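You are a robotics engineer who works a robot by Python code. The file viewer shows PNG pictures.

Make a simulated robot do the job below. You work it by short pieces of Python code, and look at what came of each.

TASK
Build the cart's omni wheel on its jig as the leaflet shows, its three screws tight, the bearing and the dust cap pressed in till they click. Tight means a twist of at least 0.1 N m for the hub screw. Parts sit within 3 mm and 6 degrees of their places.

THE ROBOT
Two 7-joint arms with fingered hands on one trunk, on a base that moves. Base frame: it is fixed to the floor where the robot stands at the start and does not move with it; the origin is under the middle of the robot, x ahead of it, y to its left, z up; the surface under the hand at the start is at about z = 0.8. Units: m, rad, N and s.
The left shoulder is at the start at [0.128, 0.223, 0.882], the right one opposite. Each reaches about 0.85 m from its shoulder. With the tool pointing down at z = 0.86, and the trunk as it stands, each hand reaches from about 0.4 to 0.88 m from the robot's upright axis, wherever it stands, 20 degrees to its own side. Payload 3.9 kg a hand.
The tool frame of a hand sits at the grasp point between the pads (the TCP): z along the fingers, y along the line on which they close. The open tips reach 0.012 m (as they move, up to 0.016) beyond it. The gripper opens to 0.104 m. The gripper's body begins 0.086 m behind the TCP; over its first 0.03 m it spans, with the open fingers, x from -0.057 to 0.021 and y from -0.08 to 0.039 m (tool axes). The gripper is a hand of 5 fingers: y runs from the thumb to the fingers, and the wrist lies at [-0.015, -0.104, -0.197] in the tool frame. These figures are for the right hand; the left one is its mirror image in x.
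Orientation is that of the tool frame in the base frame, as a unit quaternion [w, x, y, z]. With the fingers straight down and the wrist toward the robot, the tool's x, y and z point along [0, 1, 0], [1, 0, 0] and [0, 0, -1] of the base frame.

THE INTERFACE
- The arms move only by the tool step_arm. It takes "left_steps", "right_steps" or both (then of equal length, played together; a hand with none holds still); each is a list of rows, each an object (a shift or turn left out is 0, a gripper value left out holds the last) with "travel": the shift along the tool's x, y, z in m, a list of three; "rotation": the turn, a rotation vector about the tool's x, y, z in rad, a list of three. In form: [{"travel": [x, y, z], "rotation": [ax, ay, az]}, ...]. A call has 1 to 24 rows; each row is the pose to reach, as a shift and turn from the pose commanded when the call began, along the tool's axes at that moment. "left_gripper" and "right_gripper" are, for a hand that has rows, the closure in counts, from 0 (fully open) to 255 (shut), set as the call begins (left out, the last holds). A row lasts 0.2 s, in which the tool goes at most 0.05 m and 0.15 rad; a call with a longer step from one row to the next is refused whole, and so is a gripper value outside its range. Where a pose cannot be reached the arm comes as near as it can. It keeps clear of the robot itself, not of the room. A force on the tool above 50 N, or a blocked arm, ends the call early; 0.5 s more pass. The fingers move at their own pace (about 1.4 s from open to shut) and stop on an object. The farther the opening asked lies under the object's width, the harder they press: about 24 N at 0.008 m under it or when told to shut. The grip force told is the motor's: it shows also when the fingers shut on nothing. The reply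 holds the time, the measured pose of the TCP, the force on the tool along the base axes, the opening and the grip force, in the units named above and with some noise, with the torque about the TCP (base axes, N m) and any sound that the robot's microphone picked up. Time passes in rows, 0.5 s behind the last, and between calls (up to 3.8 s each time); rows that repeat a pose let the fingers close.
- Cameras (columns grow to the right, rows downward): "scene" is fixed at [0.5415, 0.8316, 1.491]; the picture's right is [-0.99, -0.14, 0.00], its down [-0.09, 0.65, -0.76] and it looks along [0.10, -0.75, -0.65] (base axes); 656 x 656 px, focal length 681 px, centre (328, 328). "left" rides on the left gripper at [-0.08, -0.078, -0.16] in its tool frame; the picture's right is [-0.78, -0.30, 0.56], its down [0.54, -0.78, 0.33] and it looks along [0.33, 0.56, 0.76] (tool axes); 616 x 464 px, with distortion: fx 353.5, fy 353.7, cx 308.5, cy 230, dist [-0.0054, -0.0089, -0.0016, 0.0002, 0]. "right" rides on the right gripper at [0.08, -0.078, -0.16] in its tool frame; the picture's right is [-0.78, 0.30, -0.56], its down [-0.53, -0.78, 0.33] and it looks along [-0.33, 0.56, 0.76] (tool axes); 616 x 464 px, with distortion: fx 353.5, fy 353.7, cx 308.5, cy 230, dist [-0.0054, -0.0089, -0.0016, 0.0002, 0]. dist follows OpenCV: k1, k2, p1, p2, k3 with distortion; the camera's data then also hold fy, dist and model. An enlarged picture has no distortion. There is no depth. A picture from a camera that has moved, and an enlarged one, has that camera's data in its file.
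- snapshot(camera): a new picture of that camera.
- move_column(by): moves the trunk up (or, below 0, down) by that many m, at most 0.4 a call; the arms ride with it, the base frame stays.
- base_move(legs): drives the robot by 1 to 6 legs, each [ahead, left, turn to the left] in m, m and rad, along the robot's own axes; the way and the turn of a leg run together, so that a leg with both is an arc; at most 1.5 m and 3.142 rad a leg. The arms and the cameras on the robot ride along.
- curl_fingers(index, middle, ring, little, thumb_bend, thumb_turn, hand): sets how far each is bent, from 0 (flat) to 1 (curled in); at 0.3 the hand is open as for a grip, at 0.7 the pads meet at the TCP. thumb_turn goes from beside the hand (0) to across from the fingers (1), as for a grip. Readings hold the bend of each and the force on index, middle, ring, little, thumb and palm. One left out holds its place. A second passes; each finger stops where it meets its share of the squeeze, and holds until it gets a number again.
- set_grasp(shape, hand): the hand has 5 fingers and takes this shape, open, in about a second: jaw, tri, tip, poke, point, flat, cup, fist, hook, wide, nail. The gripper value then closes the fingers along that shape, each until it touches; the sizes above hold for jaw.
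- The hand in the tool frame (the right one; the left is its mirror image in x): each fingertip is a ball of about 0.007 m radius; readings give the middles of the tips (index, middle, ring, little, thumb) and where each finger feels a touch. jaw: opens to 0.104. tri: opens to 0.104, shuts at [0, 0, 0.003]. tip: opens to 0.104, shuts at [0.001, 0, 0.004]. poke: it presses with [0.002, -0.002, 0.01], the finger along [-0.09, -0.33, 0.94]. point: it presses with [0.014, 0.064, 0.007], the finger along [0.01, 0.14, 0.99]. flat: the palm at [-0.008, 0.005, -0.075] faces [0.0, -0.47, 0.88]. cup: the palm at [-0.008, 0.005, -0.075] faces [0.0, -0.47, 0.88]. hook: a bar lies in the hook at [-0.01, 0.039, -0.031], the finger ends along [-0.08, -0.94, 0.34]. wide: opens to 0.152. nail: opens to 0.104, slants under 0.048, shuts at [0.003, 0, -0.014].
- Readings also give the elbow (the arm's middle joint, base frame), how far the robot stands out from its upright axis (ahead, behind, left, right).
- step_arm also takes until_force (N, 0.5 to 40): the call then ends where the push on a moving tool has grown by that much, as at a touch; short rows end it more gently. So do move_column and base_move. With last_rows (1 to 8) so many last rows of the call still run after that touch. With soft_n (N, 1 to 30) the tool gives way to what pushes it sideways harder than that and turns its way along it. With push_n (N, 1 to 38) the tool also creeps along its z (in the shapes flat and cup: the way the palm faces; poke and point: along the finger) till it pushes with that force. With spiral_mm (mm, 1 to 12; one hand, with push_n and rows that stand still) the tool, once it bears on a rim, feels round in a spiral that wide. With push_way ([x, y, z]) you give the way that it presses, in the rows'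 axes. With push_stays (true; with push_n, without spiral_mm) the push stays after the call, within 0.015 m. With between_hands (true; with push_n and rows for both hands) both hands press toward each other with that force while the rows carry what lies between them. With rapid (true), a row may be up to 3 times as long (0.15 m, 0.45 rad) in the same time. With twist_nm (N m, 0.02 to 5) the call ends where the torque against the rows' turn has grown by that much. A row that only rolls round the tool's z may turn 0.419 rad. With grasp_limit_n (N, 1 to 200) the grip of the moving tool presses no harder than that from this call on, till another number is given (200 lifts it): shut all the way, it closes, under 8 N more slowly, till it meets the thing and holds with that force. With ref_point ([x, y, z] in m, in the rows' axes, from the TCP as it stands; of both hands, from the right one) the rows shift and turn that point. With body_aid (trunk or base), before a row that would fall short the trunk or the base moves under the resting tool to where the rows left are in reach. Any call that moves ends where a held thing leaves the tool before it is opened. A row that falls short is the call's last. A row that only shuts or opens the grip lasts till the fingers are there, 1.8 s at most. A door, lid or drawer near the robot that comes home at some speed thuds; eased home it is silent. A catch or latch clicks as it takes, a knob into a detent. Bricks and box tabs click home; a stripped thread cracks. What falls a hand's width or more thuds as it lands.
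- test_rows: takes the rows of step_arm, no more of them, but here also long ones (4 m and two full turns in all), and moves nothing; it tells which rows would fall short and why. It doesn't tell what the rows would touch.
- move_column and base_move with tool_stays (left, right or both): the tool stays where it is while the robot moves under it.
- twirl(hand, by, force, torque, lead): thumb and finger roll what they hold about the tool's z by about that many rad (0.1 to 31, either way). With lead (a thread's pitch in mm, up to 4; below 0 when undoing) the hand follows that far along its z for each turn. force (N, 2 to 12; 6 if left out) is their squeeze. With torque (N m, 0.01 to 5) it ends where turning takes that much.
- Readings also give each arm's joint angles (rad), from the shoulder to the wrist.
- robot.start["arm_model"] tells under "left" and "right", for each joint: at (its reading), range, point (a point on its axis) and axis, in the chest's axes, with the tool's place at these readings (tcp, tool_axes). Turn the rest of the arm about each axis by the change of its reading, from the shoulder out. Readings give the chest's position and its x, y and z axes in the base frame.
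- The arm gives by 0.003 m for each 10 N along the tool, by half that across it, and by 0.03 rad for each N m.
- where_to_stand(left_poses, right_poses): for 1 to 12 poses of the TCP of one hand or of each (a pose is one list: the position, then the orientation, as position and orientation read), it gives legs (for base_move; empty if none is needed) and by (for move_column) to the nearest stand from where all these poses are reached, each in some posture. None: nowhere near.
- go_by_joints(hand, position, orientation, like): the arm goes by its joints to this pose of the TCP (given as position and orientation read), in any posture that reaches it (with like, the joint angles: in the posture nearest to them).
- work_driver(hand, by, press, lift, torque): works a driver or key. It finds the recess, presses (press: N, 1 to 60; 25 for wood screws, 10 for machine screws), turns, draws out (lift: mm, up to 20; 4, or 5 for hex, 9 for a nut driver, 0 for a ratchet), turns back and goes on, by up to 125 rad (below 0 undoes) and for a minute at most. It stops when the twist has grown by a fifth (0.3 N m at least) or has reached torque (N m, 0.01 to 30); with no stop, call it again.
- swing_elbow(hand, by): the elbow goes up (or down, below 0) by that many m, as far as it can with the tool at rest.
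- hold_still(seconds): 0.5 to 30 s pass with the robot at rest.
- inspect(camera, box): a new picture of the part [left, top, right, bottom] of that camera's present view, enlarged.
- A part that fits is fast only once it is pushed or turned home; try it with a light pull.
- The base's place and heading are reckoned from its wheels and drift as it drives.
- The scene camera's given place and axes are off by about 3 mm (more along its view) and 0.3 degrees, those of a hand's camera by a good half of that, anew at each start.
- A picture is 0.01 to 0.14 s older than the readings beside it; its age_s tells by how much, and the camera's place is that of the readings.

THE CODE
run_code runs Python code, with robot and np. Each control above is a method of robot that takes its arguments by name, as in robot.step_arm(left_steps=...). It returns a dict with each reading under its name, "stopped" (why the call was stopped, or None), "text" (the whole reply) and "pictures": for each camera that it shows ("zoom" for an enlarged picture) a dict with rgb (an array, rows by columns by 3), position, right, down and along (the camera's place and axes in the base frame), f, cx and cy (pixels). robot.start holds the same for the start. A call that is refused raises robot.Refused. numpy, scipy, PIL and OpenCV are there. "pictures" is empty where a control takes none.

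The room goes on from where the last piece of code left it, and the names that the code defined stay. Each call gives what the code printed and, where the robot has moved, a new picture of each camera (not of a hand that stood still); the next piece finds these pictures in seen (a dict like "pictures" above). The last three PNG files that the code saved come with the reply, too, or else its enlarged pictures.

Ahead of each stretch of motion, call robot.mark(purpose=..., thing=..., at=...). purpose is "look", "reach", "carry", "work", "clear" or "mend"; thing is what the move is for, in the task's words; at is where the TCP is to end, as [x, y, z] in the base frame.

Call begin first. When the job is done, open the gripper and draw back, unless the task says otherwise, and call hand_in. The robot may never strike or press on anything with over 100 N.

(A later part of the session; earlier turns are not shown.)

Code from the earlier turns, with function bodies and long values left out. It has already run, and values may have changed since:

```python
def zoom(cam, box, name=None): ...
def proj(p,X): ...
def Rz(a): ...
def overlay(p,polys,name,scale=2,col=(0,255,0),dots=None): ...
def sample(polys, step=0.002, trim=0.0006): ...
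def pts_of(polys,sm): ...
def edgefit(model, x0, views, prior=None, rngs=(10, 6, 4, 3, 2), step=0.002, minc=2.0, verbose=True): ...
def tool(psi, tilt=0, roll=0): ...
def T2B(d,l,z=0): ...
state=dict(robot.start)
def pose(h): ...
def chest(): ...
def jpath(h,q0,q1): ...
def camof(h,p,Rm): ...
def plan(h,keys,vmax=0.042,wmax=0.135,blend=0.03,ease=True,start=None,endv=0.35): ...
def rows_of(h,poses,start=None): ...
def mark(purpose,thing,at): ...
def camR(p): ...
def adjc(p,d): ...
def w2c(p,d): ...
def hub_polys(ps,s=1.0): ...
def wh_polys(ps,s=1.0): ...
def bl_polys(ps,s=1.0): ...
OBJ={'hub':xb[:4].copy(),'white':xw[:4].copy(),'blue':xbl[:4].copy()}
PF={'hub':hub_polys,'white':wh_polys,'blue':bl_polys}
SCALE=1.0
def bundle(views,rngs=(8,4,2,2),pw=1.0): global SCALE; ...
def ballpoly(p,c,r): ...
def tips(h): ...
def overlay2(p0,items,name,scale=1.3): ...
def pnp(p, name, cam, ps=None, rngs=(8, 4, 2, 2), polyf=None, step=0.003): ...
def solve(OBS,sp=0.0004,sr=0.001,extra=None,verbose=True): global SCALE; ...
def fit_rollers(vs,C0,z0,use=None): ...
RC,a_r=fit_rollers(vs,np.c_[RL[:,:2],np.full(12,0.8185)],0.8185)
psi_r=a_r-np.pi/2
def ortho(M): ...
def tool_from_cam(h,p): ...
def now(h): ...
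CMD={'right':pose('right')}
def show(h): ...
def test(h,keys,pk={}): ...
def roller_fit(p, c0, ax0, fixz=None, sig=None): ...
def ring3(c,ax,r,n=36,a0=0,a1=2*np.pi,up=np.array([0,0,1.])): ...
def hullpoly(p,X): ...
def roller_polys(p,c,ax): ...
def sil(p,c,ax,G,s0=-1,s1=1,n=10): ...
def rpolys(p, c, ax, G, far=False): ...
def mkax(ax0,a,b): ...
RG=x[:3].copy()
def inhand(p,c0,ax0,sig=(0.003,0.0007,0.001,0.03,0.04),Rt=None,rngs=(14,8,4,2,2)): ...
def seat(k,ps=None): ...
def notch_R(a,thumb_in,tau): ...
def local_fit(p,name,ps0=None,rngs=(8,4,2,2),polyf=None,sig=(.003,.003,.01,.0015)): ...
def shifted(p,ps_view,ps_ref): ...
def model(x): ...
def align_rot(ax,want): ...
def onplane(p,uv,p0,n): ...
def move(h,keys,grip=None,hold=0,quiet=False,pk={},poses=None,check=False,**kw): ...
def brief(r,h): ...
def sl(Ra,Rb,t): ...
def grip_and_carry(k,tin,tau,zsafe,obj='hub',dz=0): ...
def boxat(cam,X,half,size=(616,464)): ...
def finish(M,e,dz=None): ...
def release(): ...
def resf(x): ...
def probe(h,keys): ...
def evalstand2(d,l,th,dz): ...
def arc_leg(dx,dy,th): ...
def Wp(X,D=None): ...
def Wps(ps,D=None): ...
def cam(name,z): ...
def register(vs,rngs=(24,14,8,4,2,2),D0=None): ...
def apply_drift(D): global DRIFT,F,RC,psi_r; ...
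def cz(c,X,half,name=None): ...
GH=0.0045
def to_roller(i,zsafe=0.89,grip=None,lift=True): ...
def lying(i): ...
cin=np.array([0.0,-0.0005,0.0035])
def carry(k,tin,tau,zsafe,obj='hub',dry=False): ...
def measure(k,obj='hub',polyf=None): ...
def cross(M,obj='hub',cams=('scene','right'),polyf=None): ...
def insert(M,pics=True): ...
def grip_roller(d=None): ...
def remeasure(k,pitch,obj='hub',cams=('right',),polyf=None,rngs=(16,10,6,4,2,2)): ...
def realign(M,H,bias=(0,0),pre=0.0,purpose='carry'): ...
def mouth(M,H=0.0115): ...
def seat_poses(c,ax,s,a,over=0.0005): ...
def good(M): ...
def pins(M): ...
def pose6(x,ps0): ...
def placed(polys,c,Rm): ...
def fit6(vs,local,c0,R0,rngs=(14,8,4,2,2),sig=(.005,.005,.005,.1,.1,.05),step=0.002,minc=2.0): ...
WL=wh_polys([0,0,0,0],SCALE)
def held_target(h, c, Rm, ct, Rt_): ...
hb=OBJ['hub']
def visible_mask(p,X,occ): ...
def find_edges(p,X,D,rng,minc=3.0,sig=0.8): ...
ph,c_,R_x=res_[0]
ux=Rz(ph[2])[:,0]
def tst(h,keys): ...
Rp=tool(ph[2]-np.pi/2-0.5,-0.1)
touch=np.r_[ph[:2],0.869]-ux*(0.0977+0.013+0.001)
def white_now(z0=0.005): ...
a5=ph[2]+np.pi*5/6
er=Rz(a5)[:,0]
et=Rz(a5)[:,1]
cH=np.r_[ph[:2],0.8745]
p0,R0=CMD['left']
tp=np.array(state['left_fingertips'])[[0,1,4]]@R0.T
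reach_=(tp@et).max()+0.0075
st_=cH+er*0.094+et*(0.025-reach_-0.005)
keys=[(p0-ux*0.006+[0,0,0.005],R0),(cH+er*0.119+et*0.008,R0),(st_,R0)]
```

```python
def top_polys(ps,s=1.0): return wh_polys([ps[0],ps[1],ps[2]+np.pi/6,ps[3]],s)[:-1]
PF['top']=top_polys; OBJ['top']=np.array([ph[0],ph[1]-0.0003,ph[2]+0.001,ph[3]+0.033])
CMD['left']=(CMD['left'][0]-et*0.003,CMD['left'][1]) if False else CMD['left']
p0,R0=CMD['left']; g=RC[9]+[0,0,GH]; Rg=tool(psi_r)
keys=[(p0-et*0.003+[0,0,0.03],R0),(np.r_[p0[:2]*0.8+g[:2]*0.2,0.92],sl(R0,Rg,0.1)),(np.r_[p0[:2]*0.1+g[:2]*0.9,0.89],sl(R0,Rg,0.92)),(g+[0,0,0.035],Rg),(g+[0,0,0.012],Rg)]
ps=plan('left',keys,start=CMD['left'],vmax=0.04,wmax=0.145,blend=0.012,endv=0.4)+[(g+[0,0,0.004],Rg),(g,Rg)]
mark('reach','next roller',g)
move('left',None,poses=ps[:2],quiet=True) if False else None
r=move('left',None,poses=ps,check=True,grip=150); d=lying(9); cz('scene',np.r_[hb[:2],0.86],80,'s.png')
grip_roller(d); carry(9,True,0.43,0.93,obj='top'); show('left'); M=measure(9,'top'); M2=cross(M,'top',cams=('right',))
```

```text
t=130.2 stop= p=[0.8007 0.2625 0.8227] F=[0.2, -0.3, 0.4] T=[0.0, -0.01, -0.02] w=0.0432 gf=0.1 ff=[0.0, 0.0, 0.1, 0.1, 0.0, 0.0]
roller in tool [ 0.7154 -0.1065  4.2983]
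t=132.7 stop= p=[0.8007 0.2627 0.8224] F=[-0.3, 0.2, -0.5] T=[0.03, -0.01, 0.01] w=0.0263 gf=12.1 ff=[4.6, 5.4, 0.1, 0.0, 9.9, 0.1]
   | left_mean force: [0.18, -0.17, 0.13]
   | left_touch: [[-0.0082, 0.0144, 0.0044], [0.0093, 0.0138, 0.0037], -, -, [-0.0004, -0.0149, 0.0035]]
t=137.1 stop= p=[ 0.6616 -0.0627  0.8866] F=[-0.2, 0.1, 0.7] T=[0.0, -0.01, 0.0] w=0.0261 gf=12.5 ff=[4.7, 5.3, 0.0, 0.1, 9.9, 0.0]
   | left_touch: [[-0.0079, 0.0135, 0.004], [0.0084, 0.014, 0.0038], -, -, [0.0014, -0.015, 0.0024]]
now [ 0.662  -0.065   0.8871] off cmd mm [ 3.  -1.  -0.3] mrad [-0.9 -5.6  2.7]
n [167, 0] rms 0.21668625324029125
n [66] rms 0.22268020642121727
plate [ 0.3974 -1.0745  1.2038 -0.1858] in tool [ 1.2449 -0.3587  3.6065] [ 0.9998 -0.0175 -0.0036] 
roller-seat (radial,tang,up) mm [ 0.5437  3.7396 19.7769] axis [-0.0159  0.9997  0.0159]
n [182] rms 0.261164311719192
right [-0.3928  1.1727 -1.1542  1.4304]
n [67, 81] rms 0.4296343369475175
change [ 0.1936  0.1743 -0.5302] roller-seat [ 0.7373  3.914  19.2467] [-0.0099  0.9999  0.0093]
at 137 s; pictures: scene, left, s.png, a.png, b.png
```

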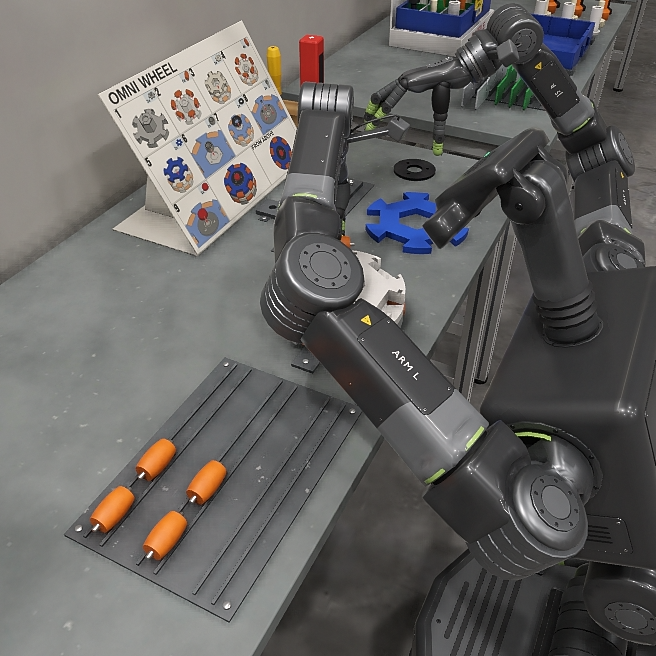

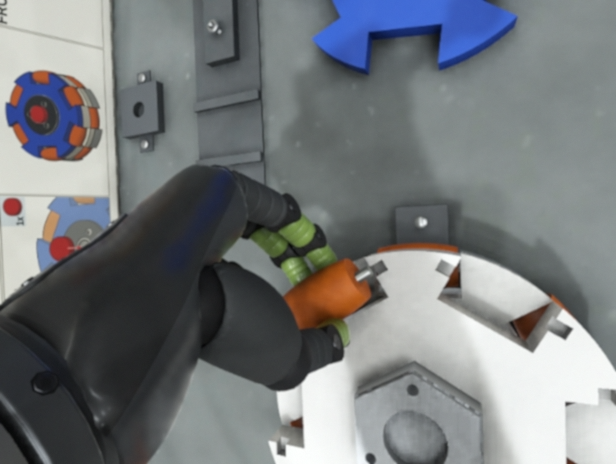

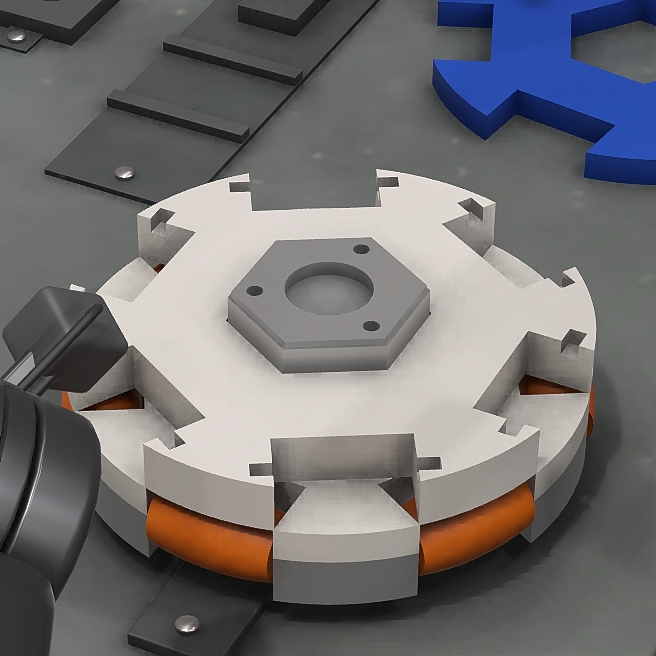

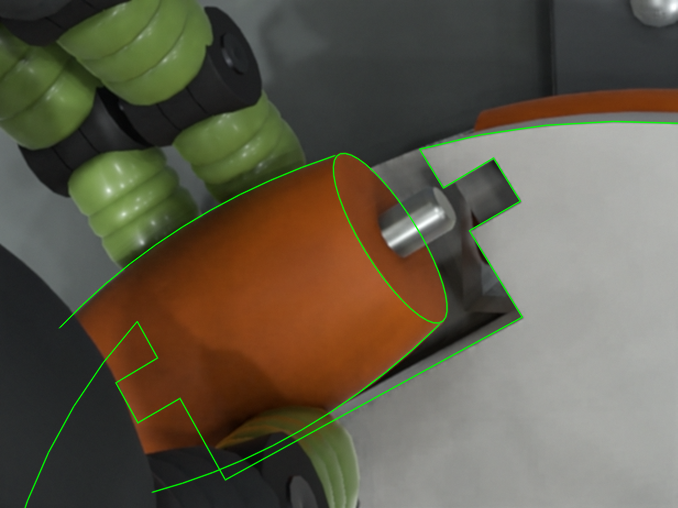

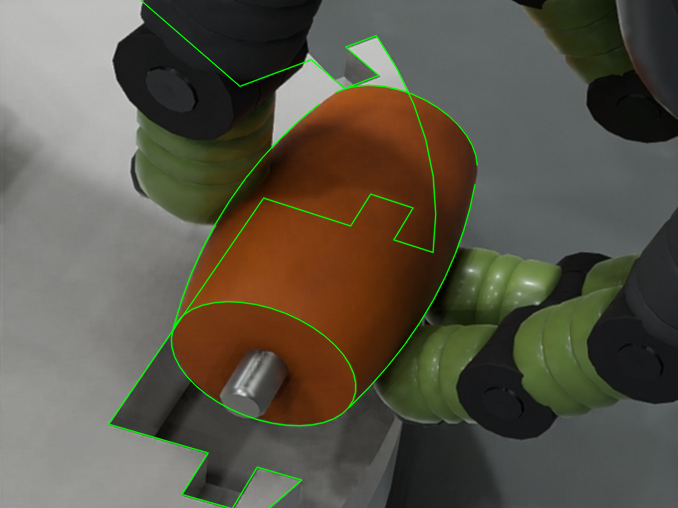

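```python
def err(M): return Rz(M['a']).T@(M['c']-M['s'])*1000
def look(k,obj,cams):
    M=measure(k,obj); return cross(M,obj,cams=cams) if cams else M
def place(M2,k,obj='top',cams=('right',)):
    if abs(err(M2)[1])>1.5:
        realign(M2,0.0178); M2=look(k,obj,cams)
    mouth(M2); M2=look(k,obj,cams)
    if not good(M2): print('NOT GOOD'); return M2,False
    e=insert(M2); M2=look(k,obj,cams); P=pins(M2)
    ok=np.abs(P[:,0]).max()<2.0 and P[:,2].max()<5.5
    if ok: release()
    zoom('left',[280,220,430,350],'a.png'); cz('right',M2['s'],55,'b.png'); cz('scene',M2['s'],50,'c.png')
    print('released',ok); return M2,ok
M2,ok=place(M2,9)
```

```text
t=137.7 stop= p=[ 0.656  -0.0635  0.8854] F=[-0.6, 0.7, -1.0] T=[0.01, 0.0, 0.01] w=0.0261 gf=11.8 ff=[4.6, 5.5, 0.0, 0.0, 9.8, 0.0]
   | left_touch: [[-0.0086, 0.0137, 0.0044], [0.0095, 0.0143, 0.0047], -, -, [0.0006, -0.0152, 0.0029]]
moved [-6.003   1.4834 -1.6843] asked [-3.9674 -0.0412 -1.4334]
now [ 0.657  -0.0665  0.8873] off cmd mm [ 2.  -2.4  1.3] mrad [-1.1 -2.  -0.2]
n [164, 0] rms 0.2275230504970589
n [68] rms 0.20222505575408567
plate [ 0.0325 -1.2716  0.4451  0.8393] in tool [ 1.2715 -0.3525  3.5994] [ 0.9998 -0.0181 -0.0052] 
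roller-seat (radial,tang,up) mm [ 0.8891 -1.0064 18.9101] axis [-0.0038  1.      0.0047]
n [185] rms 0.27578185256473586
right [ 0.1183  1.3877 -0.726   0.3474]
n [67, 87] rms 0.4300571364829608
change [ 0.2123  0.1957 -0.6051] roller-seat [ 1.1013 -0.8107 18.3051] [ 0.002   1.     -0.0029]
n [153, 0] rms 0.26212078072715783
n [69] rms 0.2632667109019715
plate [-0.8517  1.0692  2.5853  0.3697] in tool [ 1.6314 -0.2788  3.7413] [0.9995 0.0016 0.0321] 
roller-seat (radial,tang,up) mm [-0.1716 -1.3603 13.186 ] axis [-0.0011  0.9993 -0.0377]
n [191] rms 0.29482504056989267
right [ 0.9284 -0.9685 -2.7554  0.8206]
n [63, 89] rms 0.3524034278488633
change [ 0.1786  0.1447 -0.4767] roller-seat [ 0.007  -1.2156 12.7093] [ 0.0037  0.9991 -0.0433]
NOT GOOD
at 139 s; pictures: scene, left, a.png, b.png
```

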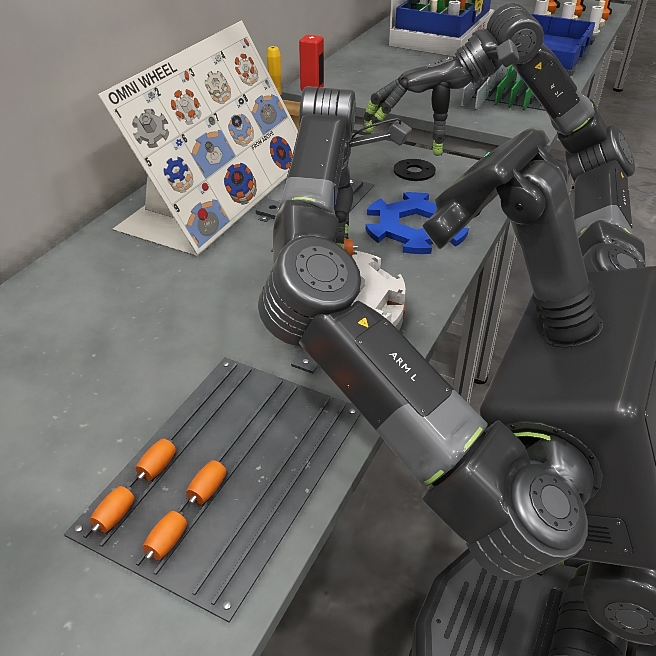

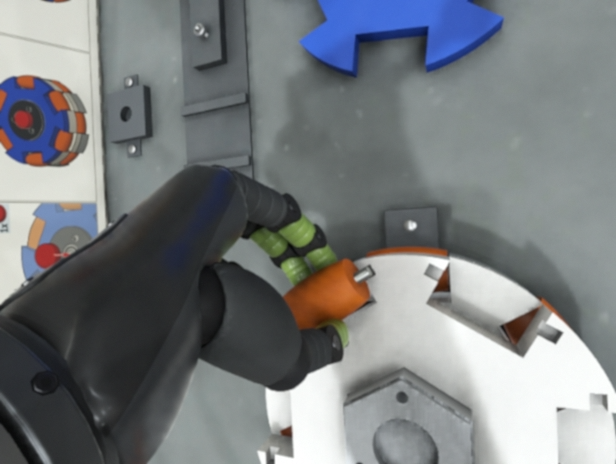

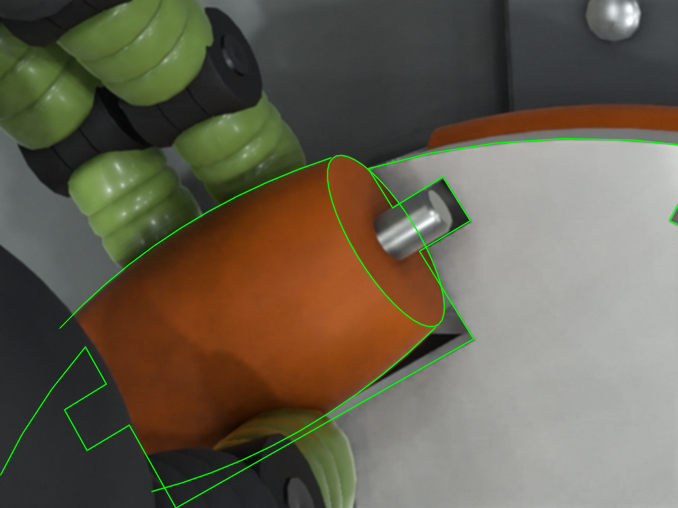

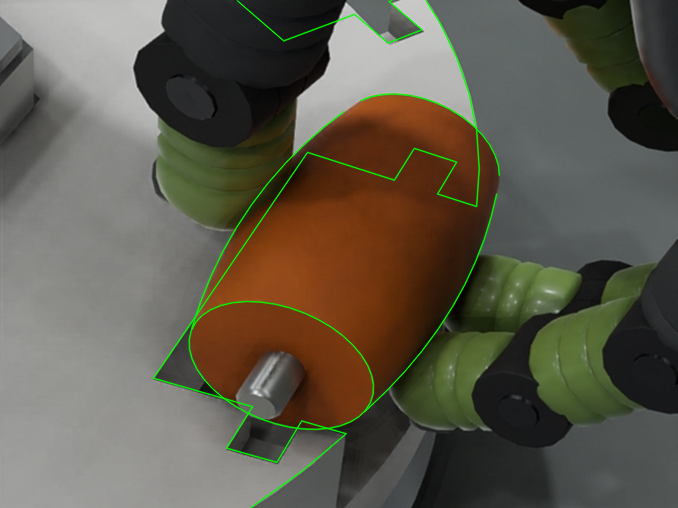

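```python
def slide_in(M,k,obj='top',cams=('right',)):
    e=err(M); p0,R0=CMD['left']; d=Rz(M['a'])@np.array([-e[0],-e[1]-0.6*np.sign(e[1]),0])/1000
    mark('carry','roller into its notch',p0+d-[0,0,0.002])
    move('left',None,poses=[(p0+d*0.6+[0,0,0.0003],R0),(p0+d,R0),(p0+d*0.9-[0,0,0.001],R0),(p0+d*0.8-[0,0,0.002],R0)],quiet=True)
    return look(k,obj,cams)
def finish2(M2,k,obj='top',cams=('right',)):
    e=insert(M2); M2=look(k,obj,cams); P=pins(M2)
    ok=np.abs(P[:,0]).max()<2.0 and P[:,2].max()<5.5
    if ok: release()
    zoom('left',[280,220,430,350],'a.png'); cz('right',M2['s'],55,'b.png'); cz('scene',M2['s'],50,'c.png')
    print('released',ok); return M2,ok
def good(M):
    e=err(M); ax=Rz(M['a']).T@M['ax']; ax=ax*np.sign(ax[1])
    low=e[2]+24*abs(ax[2])-12   # the higher rim's lowest point over the seat
    return abs(e[0])<2.5 and abs(ax[2])<0.06 and (low<0.8 or (abs(e[1]+12*ax[2])<0.9 and low<2.2))
M2=slide_in(M2,9)
if good(M2): M2,ok=finish2(M2,9)
```

```text
n [152, 0] rms 0.25980161795158185
n [66] rms 0.28333027872716504
plate [-1.3406 -0.3682  1.4945  0.3859] in tool [ 0.9701 -0.523   3.6502] [ 0.9994 -0.0359 -0.0007] 
roller-seat (radial,tang,up) mm [-0.2595 -0.6592 10.1063] axis [-0.0215  0.9997  0.0084]
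n [192] rms 0.2786009990561773
right [ 1.3904  0.4774 -1.7215  0.8217]
n [66, 82] rms 0.4185663354150905
change [ 0.1764  0.1984 -0.6529] roller-seat [-0.083  -0.4609  9.4534] [-0.0171  0.9999  0.0009]
t=141.1 stop= p=[ 0.6581 -0.0628  0.868 ] F=[-0.8, -0.7, 0.0] T=[-0.01, -0.02, -0.02] w=0.0257 gf=12.1 ff=[5.3, 5.4, 0.1, 0.0, 10.7, 0.0]
   | left_touch: [[-0.0087, 0.0137, 0.0045], [0.0102, 0.014, 0.0038], -, -, [0.0009, -0.0152, 0.0034]]
by arm: roller-seat mm [-0.1728  2.3066 -0.1067]
n [128, 0] rms 0.22187570051652375
n [62] rms 0.23850212551152303
plate [-0.2003 -0.3323  0.6764 -0.1154] in tool [ 1.1041 -0.4297  3.7829] [ 0.9996 -0.0288  0.0027] 
roller-seat (radial,tang,up) mm [-0.5131  1.1892  0.8871] axis [-0.0032  1.     -0.001 ]
n [193] rms 0.2964829394238445
right [ 0.3062  0.4443 -0.8459  1.2213]
n [59, 70] rms 0.3520153657397132
change [ 0.1248  0.1335 -0.3604] roller-seat [-0.3883  1.3227  0.5266] [-0.0004  1.     -0.0047]
pins (radial,tang,up) [[-0.4, 29.3, 0.4], [-0.4, -26.7, 0.7]]
released True
at 143 s; pictures: scene, left, a.png, b.png, c.png
```

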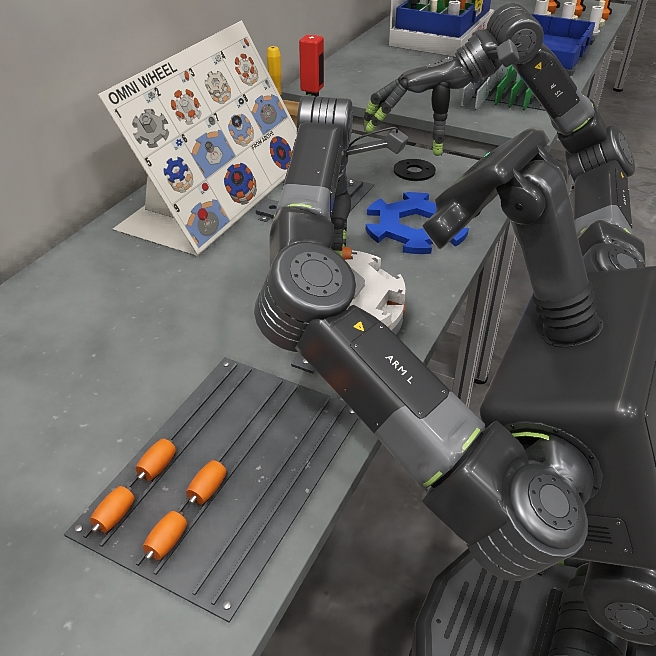

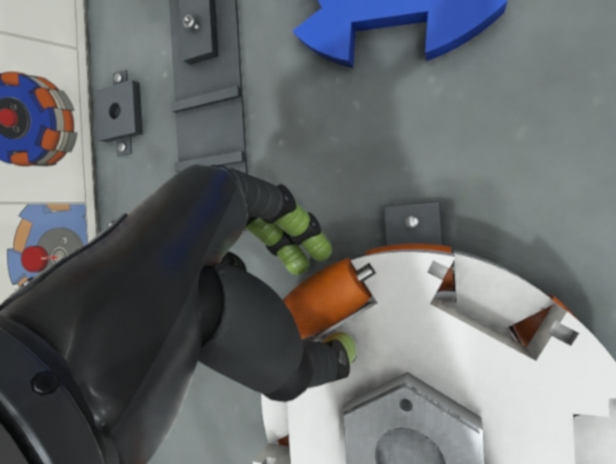

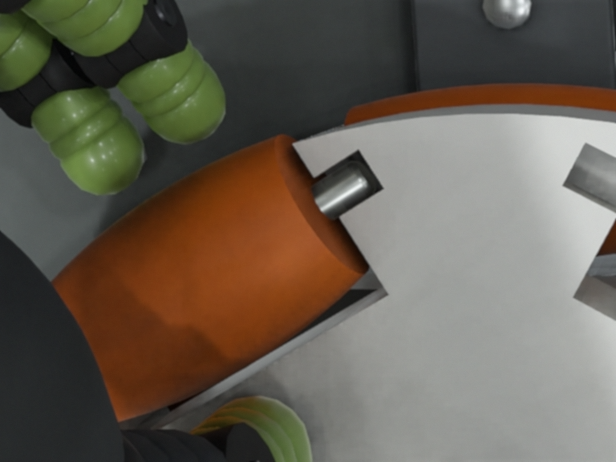

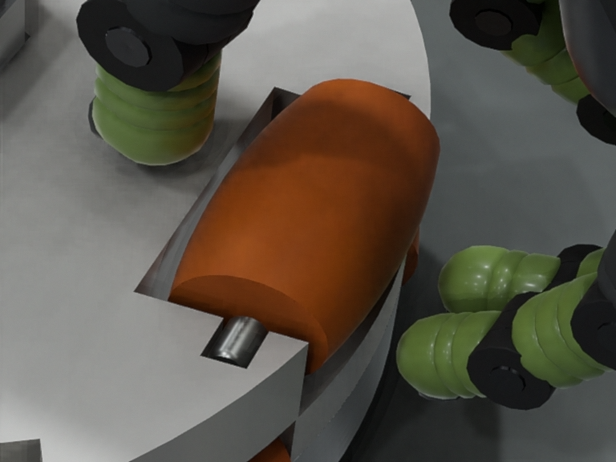

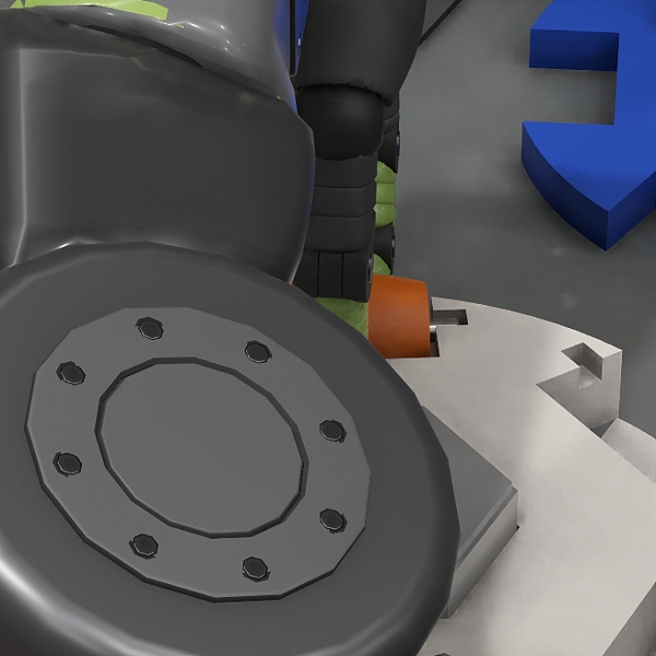

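```python
import io, contextlib
def mouth(M,H=0.0115):
    c,ax,s,a=[M[k] for k in('c','ax','s','a')]
    p0,R0=CMD['left']; pt,Rt=now('left'); dR=align_rot(ax,Rz(a)@[0,1,0]); off=c-pt
    pe=p0+(s-c)*[0.85,0.85,1]+(off-dR@off); H0=(c-s)[2]
    hs=[max(H0-0.001,0.0175),0.017,0.016,(0.016+H)/2,H]
    mark('carry','roller into its notch',pe+[0,0,H])
    move('left',None,poses=[(pe+[0,0,h],dR@R0) for h in hs],quiet=True)
def look(k,obj,cams):
    with contextlib.redirect_stdout(io.StringIO()):
        M=measure(k,obj); M2=cross(M,obj,cams=cams) if cams else M
    print('   look',err(M).round(1),err(M2).round(1),(Rz(M2['a']).T@M2['ax']).round(3)); return M2
def place(k,obj='top',cams=('right',)):
    M2=look(k,obj,cams); assert np.abs(err(M2)[:2]).max()<7
    mouth(M2); M2=look(k,obj,cams)
    if not good(M2) and abs(err(M2)[1])<3: M2=slide_in(M2,k,obj,cams)
    if not good(M2): print('NOT GOOD'); return M2,False
    return finish2(M2,k,obj,cams)
r=to_roller(10,zsafe=0.925); d=lying(10)
grip_roller(d); carry(11,True,0.43,0.925,obj='top'); M2,ok=place(11)
```

```text
t=147.0 stop= p=[0.8273 0.3381 0.8222] F=[0.1, -0.4, -0.3] T=[0.0, -0.01, 0.03] w=0.0436 gf=0.2 ff=[0.0, 0.1, 0.0, 0.0, 0.0, 0.1]
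roller in tool [ 1.7924 -0.2846  3.9047]
t=148.5 stop= p=[0.8281 0.3401 0.8235] F=[0.4, 0.2, 0.2] T=[0.01, 0.0, -0.04] w=0.025 gf=12.4 ff=[4.5, 5.4, 0.1, 0.1, 9.8, 0.0]
   | left_mean force: [0.7, -0.2, 0.32]
   | left_touch: [[-0.0082, 0.0137, 0.0046], [0.0092, 0.0142, 0.0045], -, -, [0.0004, -0.0156, 0.0025]]
t=152.2 stop= p=[ 0.7245 -0.0079  0.8875] F=[0.1, -0.1, 0.0] T=[0.0, -0.02, 0.0] w=0.0238 gf=11.9 ff=[4.6, 5.9, 0.0, 0.0, 10.4, 0.1]
   | left_touch: [[-0.0078, 0.0141, 0.0036], [0.0087, 0.0134, 0.0044], -, -, [-0.0005, -0.0154, 0.0033]]
   look [ 0.4 -1.3 20.3] [ 0.3 -1.7 21.3] [-0.031  1.     0.003]
   look [-0.9  0.6  9.2] [-1.   0.3 10.2] [-0.     1.     0.002]
t=156.3 stop=stopped in row 4 (left hand): the force on the tool changed  p=[ 0.7247 -0.0061  0.8682] F=[-0.8, 0.0, 2.2] T=[0.06, 0.05, 0.0] w=0.0231 gf=12.1 ff=[4.6, 4.4, 0.1, 0.1, 11.5, 0.0]
   | left_touch: [[-0.0083, 0.0142, 0.0041], [0.0085, 0.0125, 0.0045], -, -, [0.0002, -0.0166, 0.0038]]
by arm: roller-seat mm [-0.9048  0.6865  2.0754]
   look [ 0.5 -0.2  1.5] [ 0.5 -0.4  2.2] [0.021 0.995 0.095]
pins (radial,tang,up) [[1.0, 27.5, 4.9], [-0.1, -28.3, -0.4]]
released True
at 158 s; pictures: scene, left, a.png, b.png, c.png
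```

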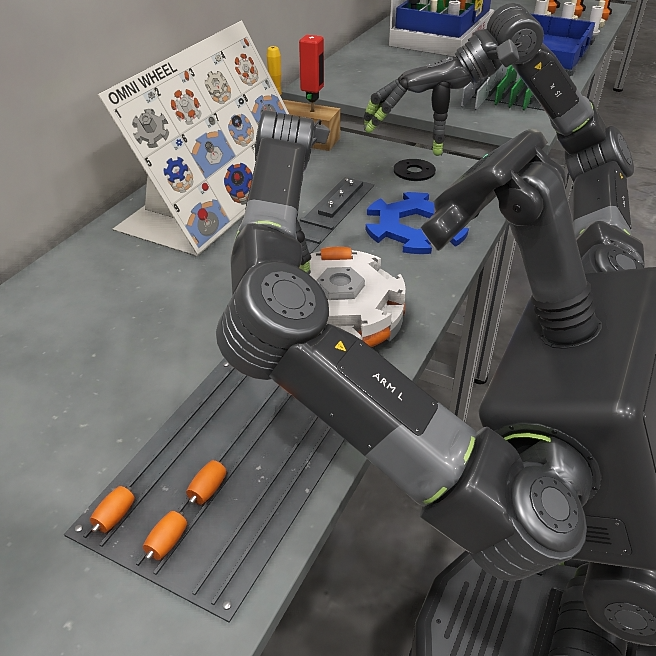

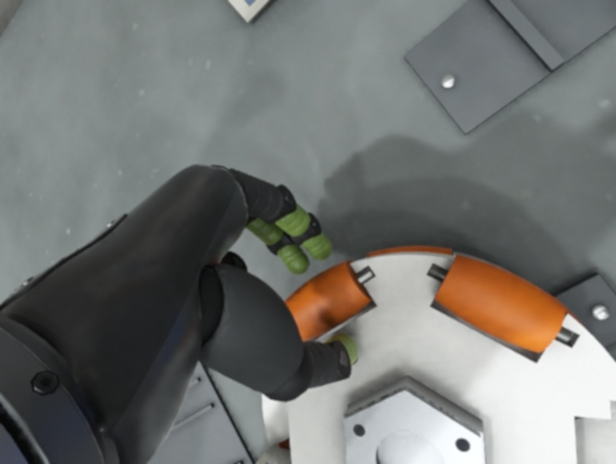

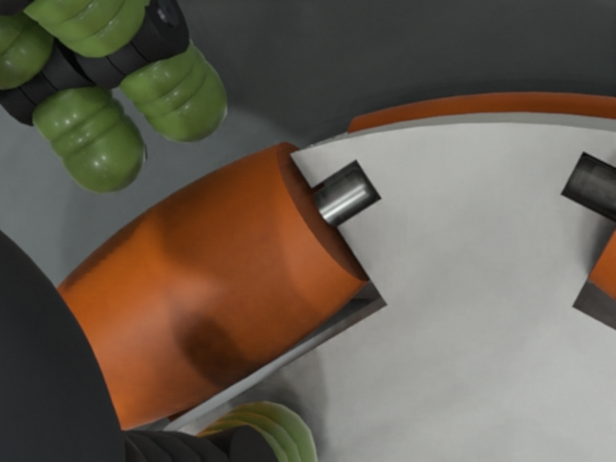

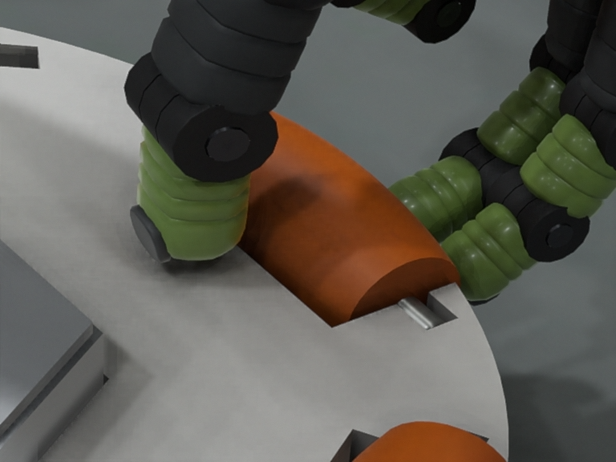

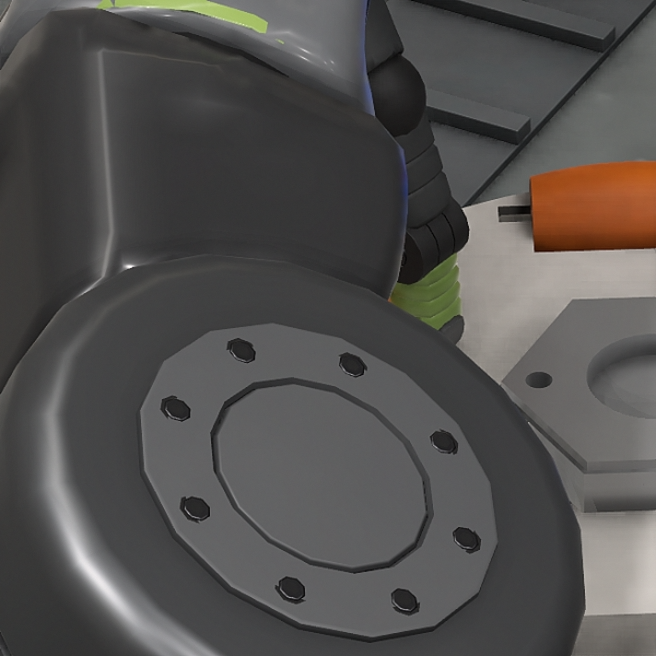

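```python
def seated(k,obj='top',cams=('left','right','scene'),save=True):
    out=[]
    for cn in cams:
        s,a=seat(k,OBJ[obj])
        with contextlib.redirect_stdout(io.StringIO()):
            psv=local_fit(cz(cn,np.r_[OBJ[obj][:2],OBJ[obj][3]],{'scene':75,'right':130,'left':170}[cn]),obj,sig=(.002,.002,.005,.001))
        out.append(dict(shifted(cz(cn,s,55 if cn!='left' else 75),psv,OBJ[obj]),orange=1))
    ax=Rz(a)[:,1]
    def model(x):
        cc=s+x[:3]; aa=mkax(ax,x[3],x[4]); return [(dict(v),rpolys(v,cc,aa*np.sign(aa@(cc-v['position'])),RG,True)) for v in out]
    x=edgefit(model,np.zeros(5),out,prior=lambda x:x/np.array([.002,.002,.003,.05,.1]),rngs=(10,6,4,2,2),step=0.001,minc=1.5)
    M=dict(c=s+x[:3],ax=mkax(ax,x[3],x[4]),s=s,a=a); P=pins(M)
    if save:
        for (p,pl),n in zip(model(x),'abc'): overlay(p,pl,n+'.png',1.1)
    return P
P=seated(11,cams=('left','right'))
```

```text
n [72, 47] rms 0.35774946552229225
pins (radial,tang,up) [[-0.9, 28.4, -0.8], [-0.6, -27.6, -0.8]]
at 158 s; pictures: a.png, b.png
```

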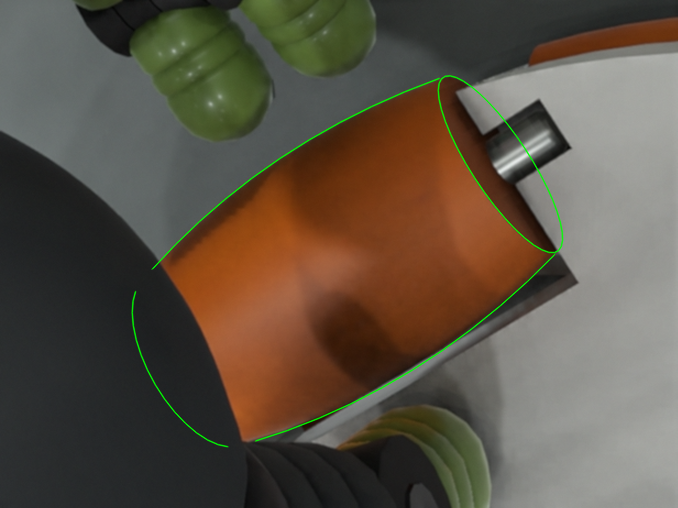

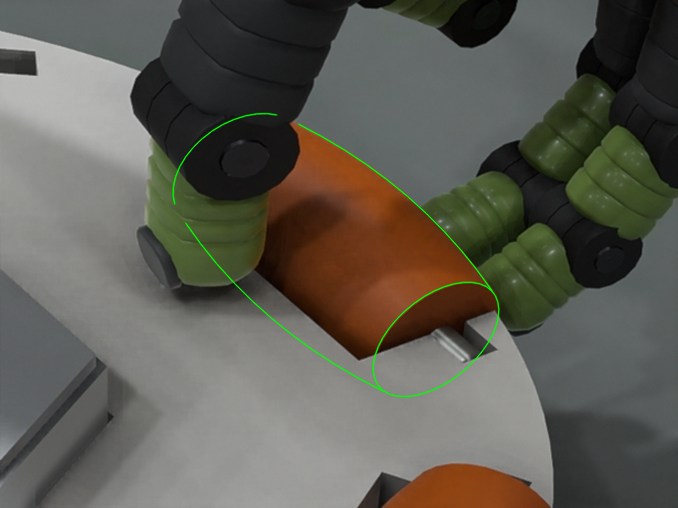

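```python
r=to_roller(11,zsafe=0.925); d=lying(11)
grip_roller(d); carry(7,True,0.43,0.93,obj='top'); M2,ok=place(7,cams=('right',))
if ok: P=seated(7,cams=('left','right'),save=False)
```

```text
t=162.2 stop= p=[0.8513 0.4154 0.8233] F=[-0.7, -0.7, 1.0] T=[-0.01, 0.01, 0.05] w=0.0435 gf=0.1 ff=[0.0, 0.0, 0.1, 0.0, 0.0, 0.0]
roller in tool [0.2033 0.6633 5.307 ]
t=163.7 stop= p=[0.8518 0.4139 0.8219] F=[0.9, 0.0, 0.7] T=[0.02, -0.01, -0.02] w=0.0259 gf=12.2 ff=[5.1, 5.6, 0.0, 0.0, 10.0, 0.0]
   | left_mean force: [0.9, -0.15, 0.03]
   | left_touch: [[-0.0085, 0.0139, 0.004], [0.0092, 0.0135, 0.0036], -, -, [0.0001, -0.0162, 0.003]]
t=169.1 stop= p=[ 0.5808 -0.0374  0.8869] F=[-1.5, -0.2, -0.3] T=[-0.03, -0.02, -0.01] w=0.0252 gf=12.4 ff=[5.2, 5.4, 0.0, 0.1, 10.3, 0.1]
   | left_touch: [[-0.0078, 0.013, 0.0025], [0.0088, 0.013, 0.0043], -, -, [-0.0005, -0.016, 0.0025]]
   look [-2.7  4.  19.5] [-2.7  3.2 19.7] [ 0.009  0.998 -0.069]
   look [ 1.4 -0.  12.4] [ 1.4  0.  12.6] [-0.029  0.996  0.083]
   look [ 0.4  0.1 12.1] [ 0.4  0.3 12.4] [0.    0.993 0.118]
NOT GOOD
at 172 s; pictures: scene, left, a.png, b.png
```

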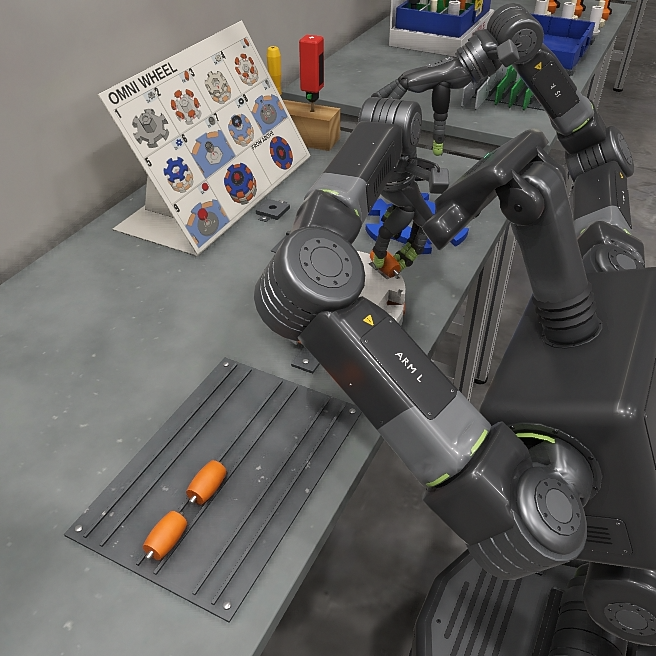

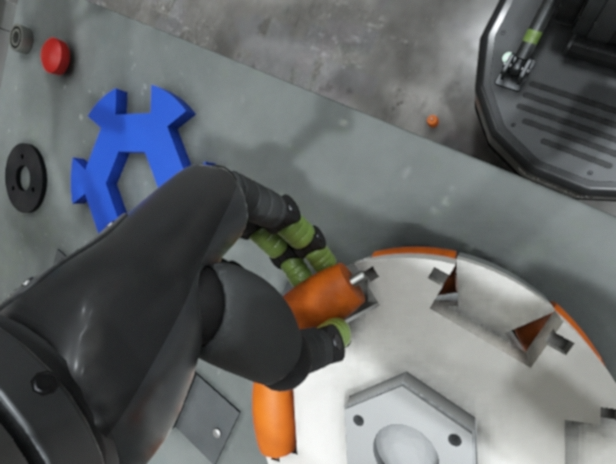

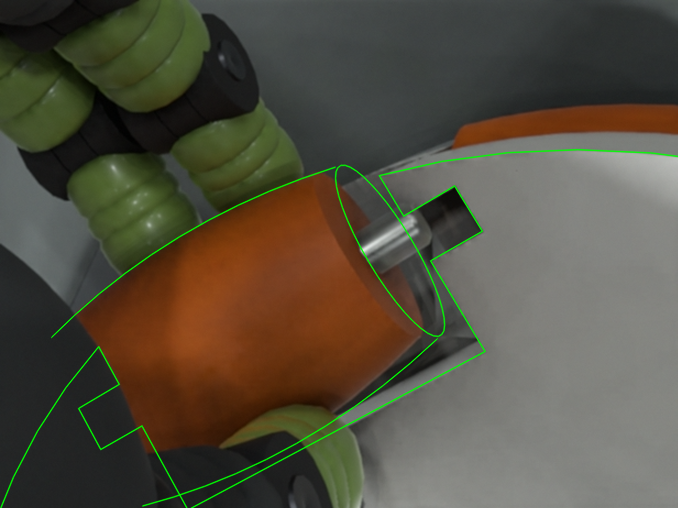

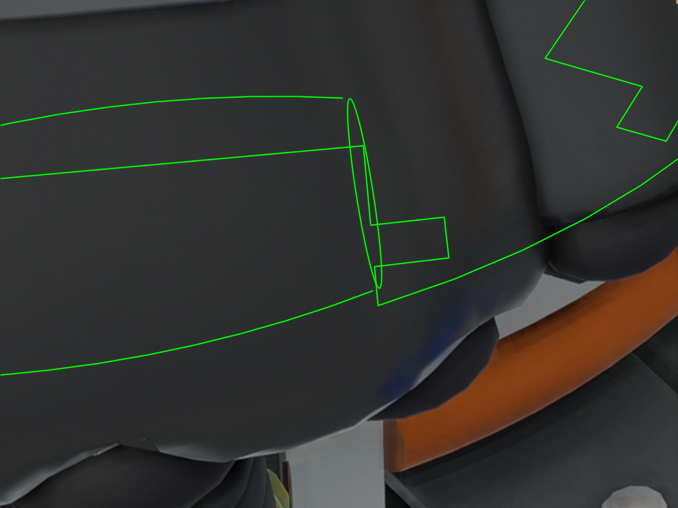

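```python
def score(p,polys):
    sm=sample(polys,0.001); X,D=pts_of(polys,sm); e,n,ok=find_edges(p,X,D,3,1.0); r=((proj(p,X)-e)*n).sum(1); return int((ok&(np.abs(r)<1.0)).sum())
def inhand_ms(zr,pt,Rt,c0,starts=((0,0),(0.0025,0),(-0.0025,0),(0.0025,-0.12),(-0.0025,0.12),(0,0.12),(0,-0.12))):
    best=None
    for dx,pi_ in starts:
        with contextlib.redirect_stdout(io.StringIO()):
            c,ax=inhand(zr,pt+Rt@(c0+[dx,0,0]),Rt@np.array([np.cos(pi_),0,np.sin(pi_)]),Rt=Rt,sig=(0.003,0.0007,0.001,0.08,0.1),rngs=(12,8,4,2,2))
        sc_=score(zr,rpolys(zr,c,ax,RG))
        if best is None or sc_>best[0]: best=(sc_,c,ax)
    return best
def measure(k,obj='hub',polyf=None):
    z0=zoom('left',[290,220,616,464]); z1=zoom('left',[290,0,616,244]); zr=cam('left',zoom('left',[280,222,410,342])); zr['orange']=1
    vs=[cam('left',z) for z in(z0,z1)]; ps0=OBJ[obj]; f=polyf or PF[obj]
    ps=edgefit(lambda x:[(dict(v),f(x,SCALE)) for v in vs],ps0,vs,prior=lambda x:(x-ps0)/np.array((.003,.003,.01,.001)),rngs=(10,5,3,2),step=0.002)
    pt,Rt=tool_from_cam('left',z0); ty=np.array(state['left_fingertips'])[:,1]; c0=np.array([cin[0],((ty[0]+ty[1])/2+ty[4])/2,cin[2]])
    sc_,c,ax=inhand_ms(zr,pt,Rt,c0); s,a=seat(k,ps)
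    overlay(zr,rpolys(zr,c,ax,RG)+f(ps,SCALE),'a.png',1.1)
    return dict(c=c,ax=ax,s=s,a=a,ps=ps,z=(z0,z1),zr=zr,score=sc_,it=(Rt.T@(c-pt)*1000).round(1),ia=(Rt.T@ax).round(3))
def look(k,obj,cams):
    with contextlib.redirect_stdout(io.StringIO()):
        M=measure(k,obj); M2=cross(M,obj,cams=cams) if cams else M
    print('   look',M['score'],M['it'],M['ia'],err(M).round(1),err(M2).round(1),(Rz(M2['a']).T@M2['ax']).round(3)); return M2
M2=look(7,'top',('scene',)); print(state['left_ft_force'])
```

```text
look 54 [ 5.4 -1.2  3.5] [ 0.994 -0.07  -0.078] [ 0.4  3.6 11.9] [ 0.4  3.5 12. ] [-0.036  0.986  0.164]
[-0.6, 1.2, 2.6]
at 172 s; pictures: a.png, b.png
```

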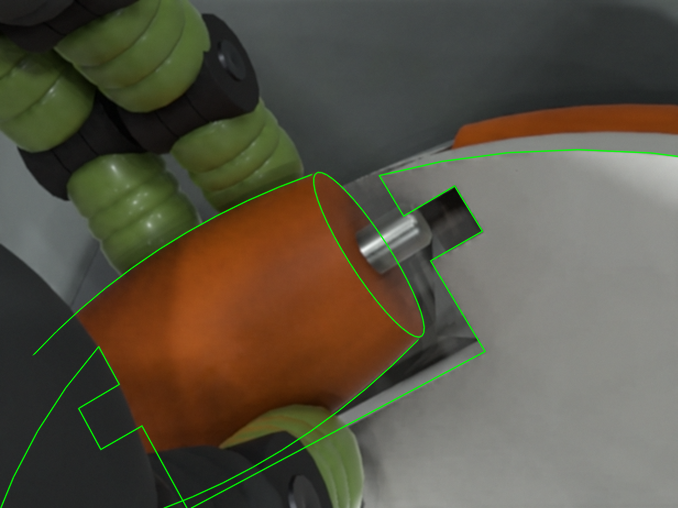

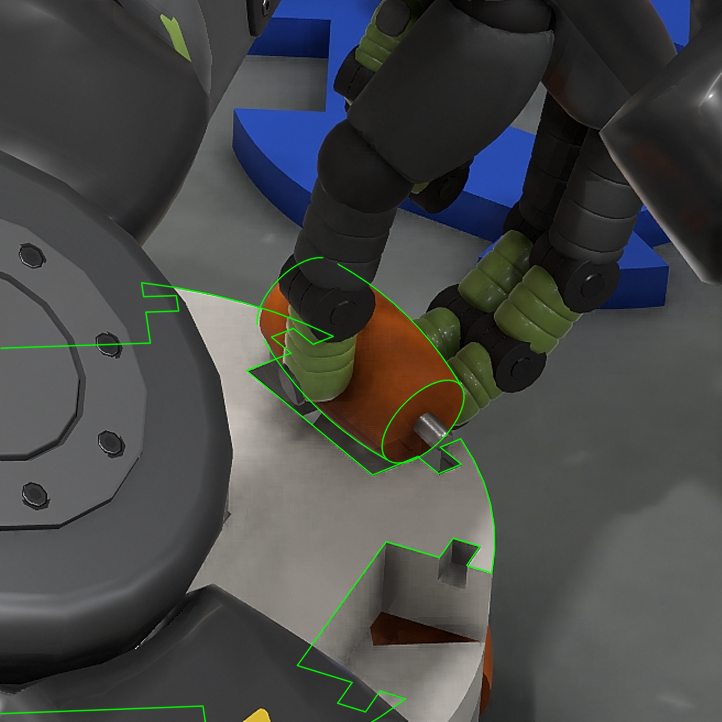

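```python
a=M2['a']; Mx=dict(M2,ax=Rz(a)@np.array([-0.03,0.99,0.13])); Mx['ax']/=np.linalg.norm(Mx['ax'])
realign(Mx,0.013,pre=0.003,purpose='mend'); cin_keep=cin.copy(); cin=np.array([0.004,-0.0005,0.0035])
M2=look(7,'top',('scene',)); print(good(M2))
```

```text
t=172.7 stop= p=[ 0.572  -0.0313  0.8786] F=[-0.3, -0.5, -0.5] T=[0.03, 0.0, 0.01] w=0.0252 gf=12.2 ff=[5.3, 5.7, 0.0, 0.1, 10.8, 0.0]
   | left_touch: [[-0.0069, 0.0132, 0.0022], [0.0087, 0.0142, 0.0032], -, -, [0.0016, -0.0149, 0.0035]]
moved [-0.8177  4.0438  1.4604] asked [-1.7329  2.7747  1.7275]
now [ 0.5713 -0.0323  0.8793] off cmd mm [-0.4 -0.5  0.4] mrad [-0.6 -2.1 -0.1]
   look 64 [ 6.1 -0.6  4.2] [ 1.    -0.024  0.01 ] [ 0.5  0.4 10.9] [ 0.5  0.5 10.5] [-0.006  0.998 -0.063]
False
at 173 s; pictures: scene, left, a.png, b.png
```

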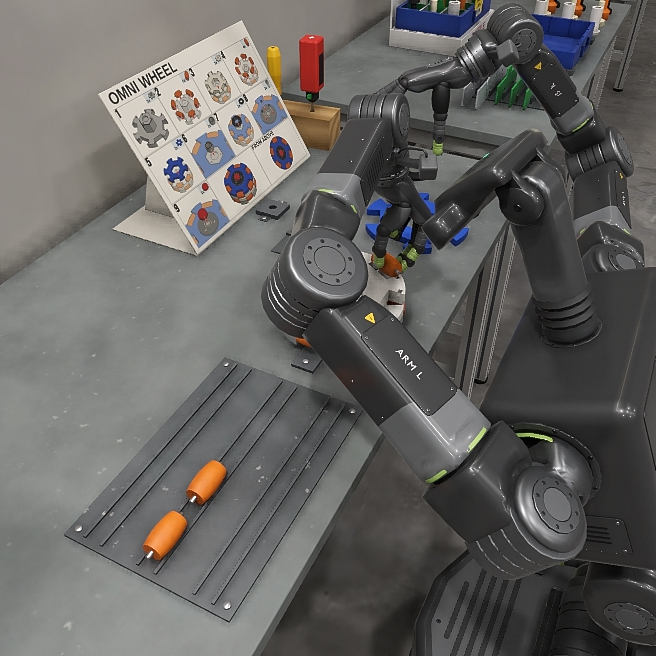

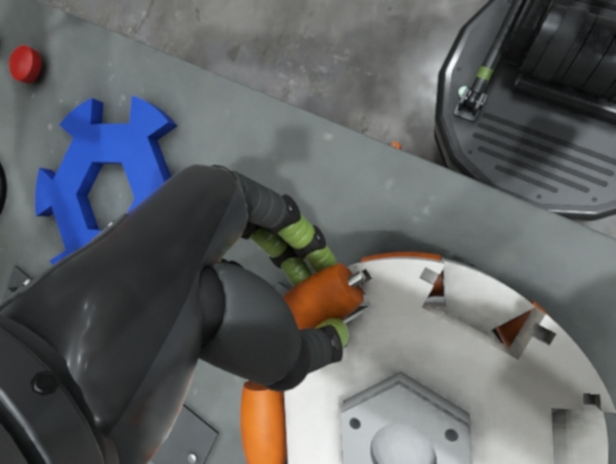

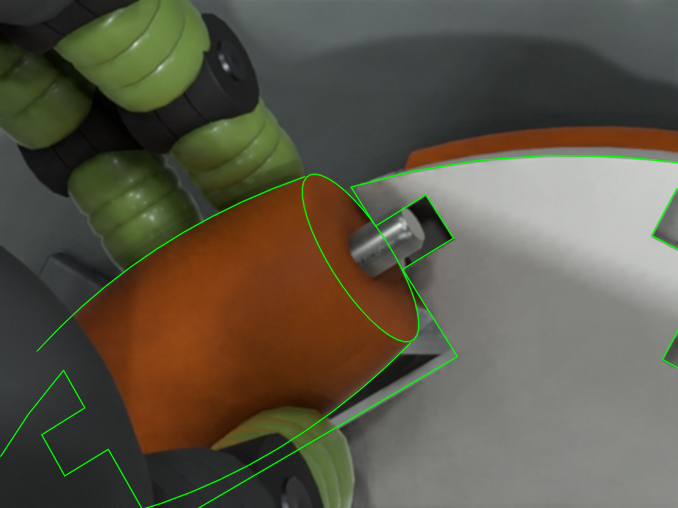

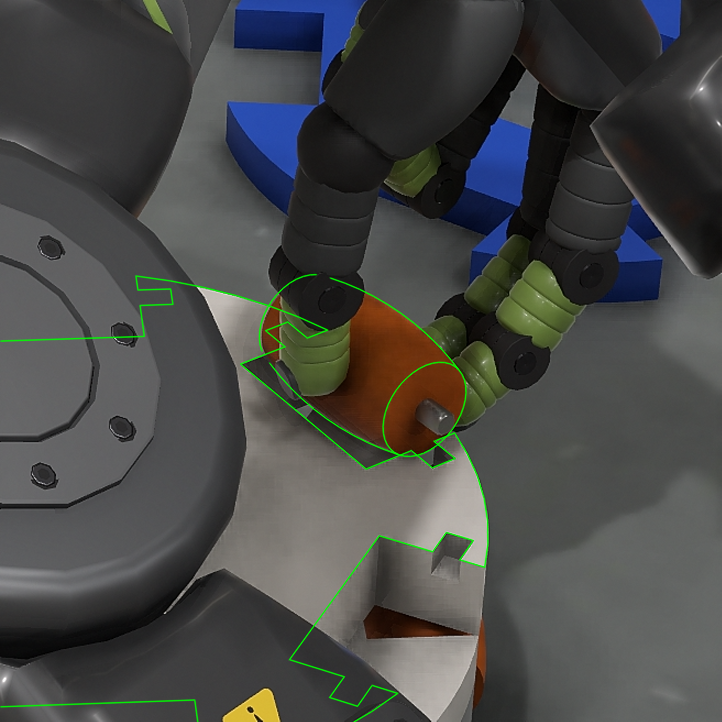

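```python
M2,ok=finish2(M2,7,cams=('scene',)); cin=cin_keep.copy()
if ok: P=seated(7,cams=('left','scene'),save=False)
```

```text
t=174.1 stop=stopped in row 4 (left hand): the force on the tool changed  p=[ 0.5734 -0.0306  0.8704] F=[-0.4, -0.4, 0.9] T=[0.01, -0.01, -0.01] w=0.0253 gf=12.1 ff=[5.6, 5.4, 0.0, 0.0, 11.0, 0.0]
   | left_touch: [[-0.0079, 0.0137, 0.0028], [0.0087, 0.014, 0.0034], -, -, [0.0011, -0.0154, 0.0026]]
by arm: roller-seat mm [0.1857 2.2233 3.3111]
   look 56 [ 6.1 -0.7  4. ] [ 0.999 -0.037 -0.03 ] [0.  0.8 3.7] [0.1 0.7 3.5] [0.008 0.999 0.032]
pins (radial,tang,up) [[0.3, 28.7, 4.4], [-0.2, -27.3, 2.6]]
released True
n [65, 43] rms 0.3256330543515343
pins (radial,tang,up) [[-0.9, 28.7, -1.0], [-0.7, -27.3, -0.8]]
at 176 s; pictures: scene, left, a.png, b.png, c.png
```

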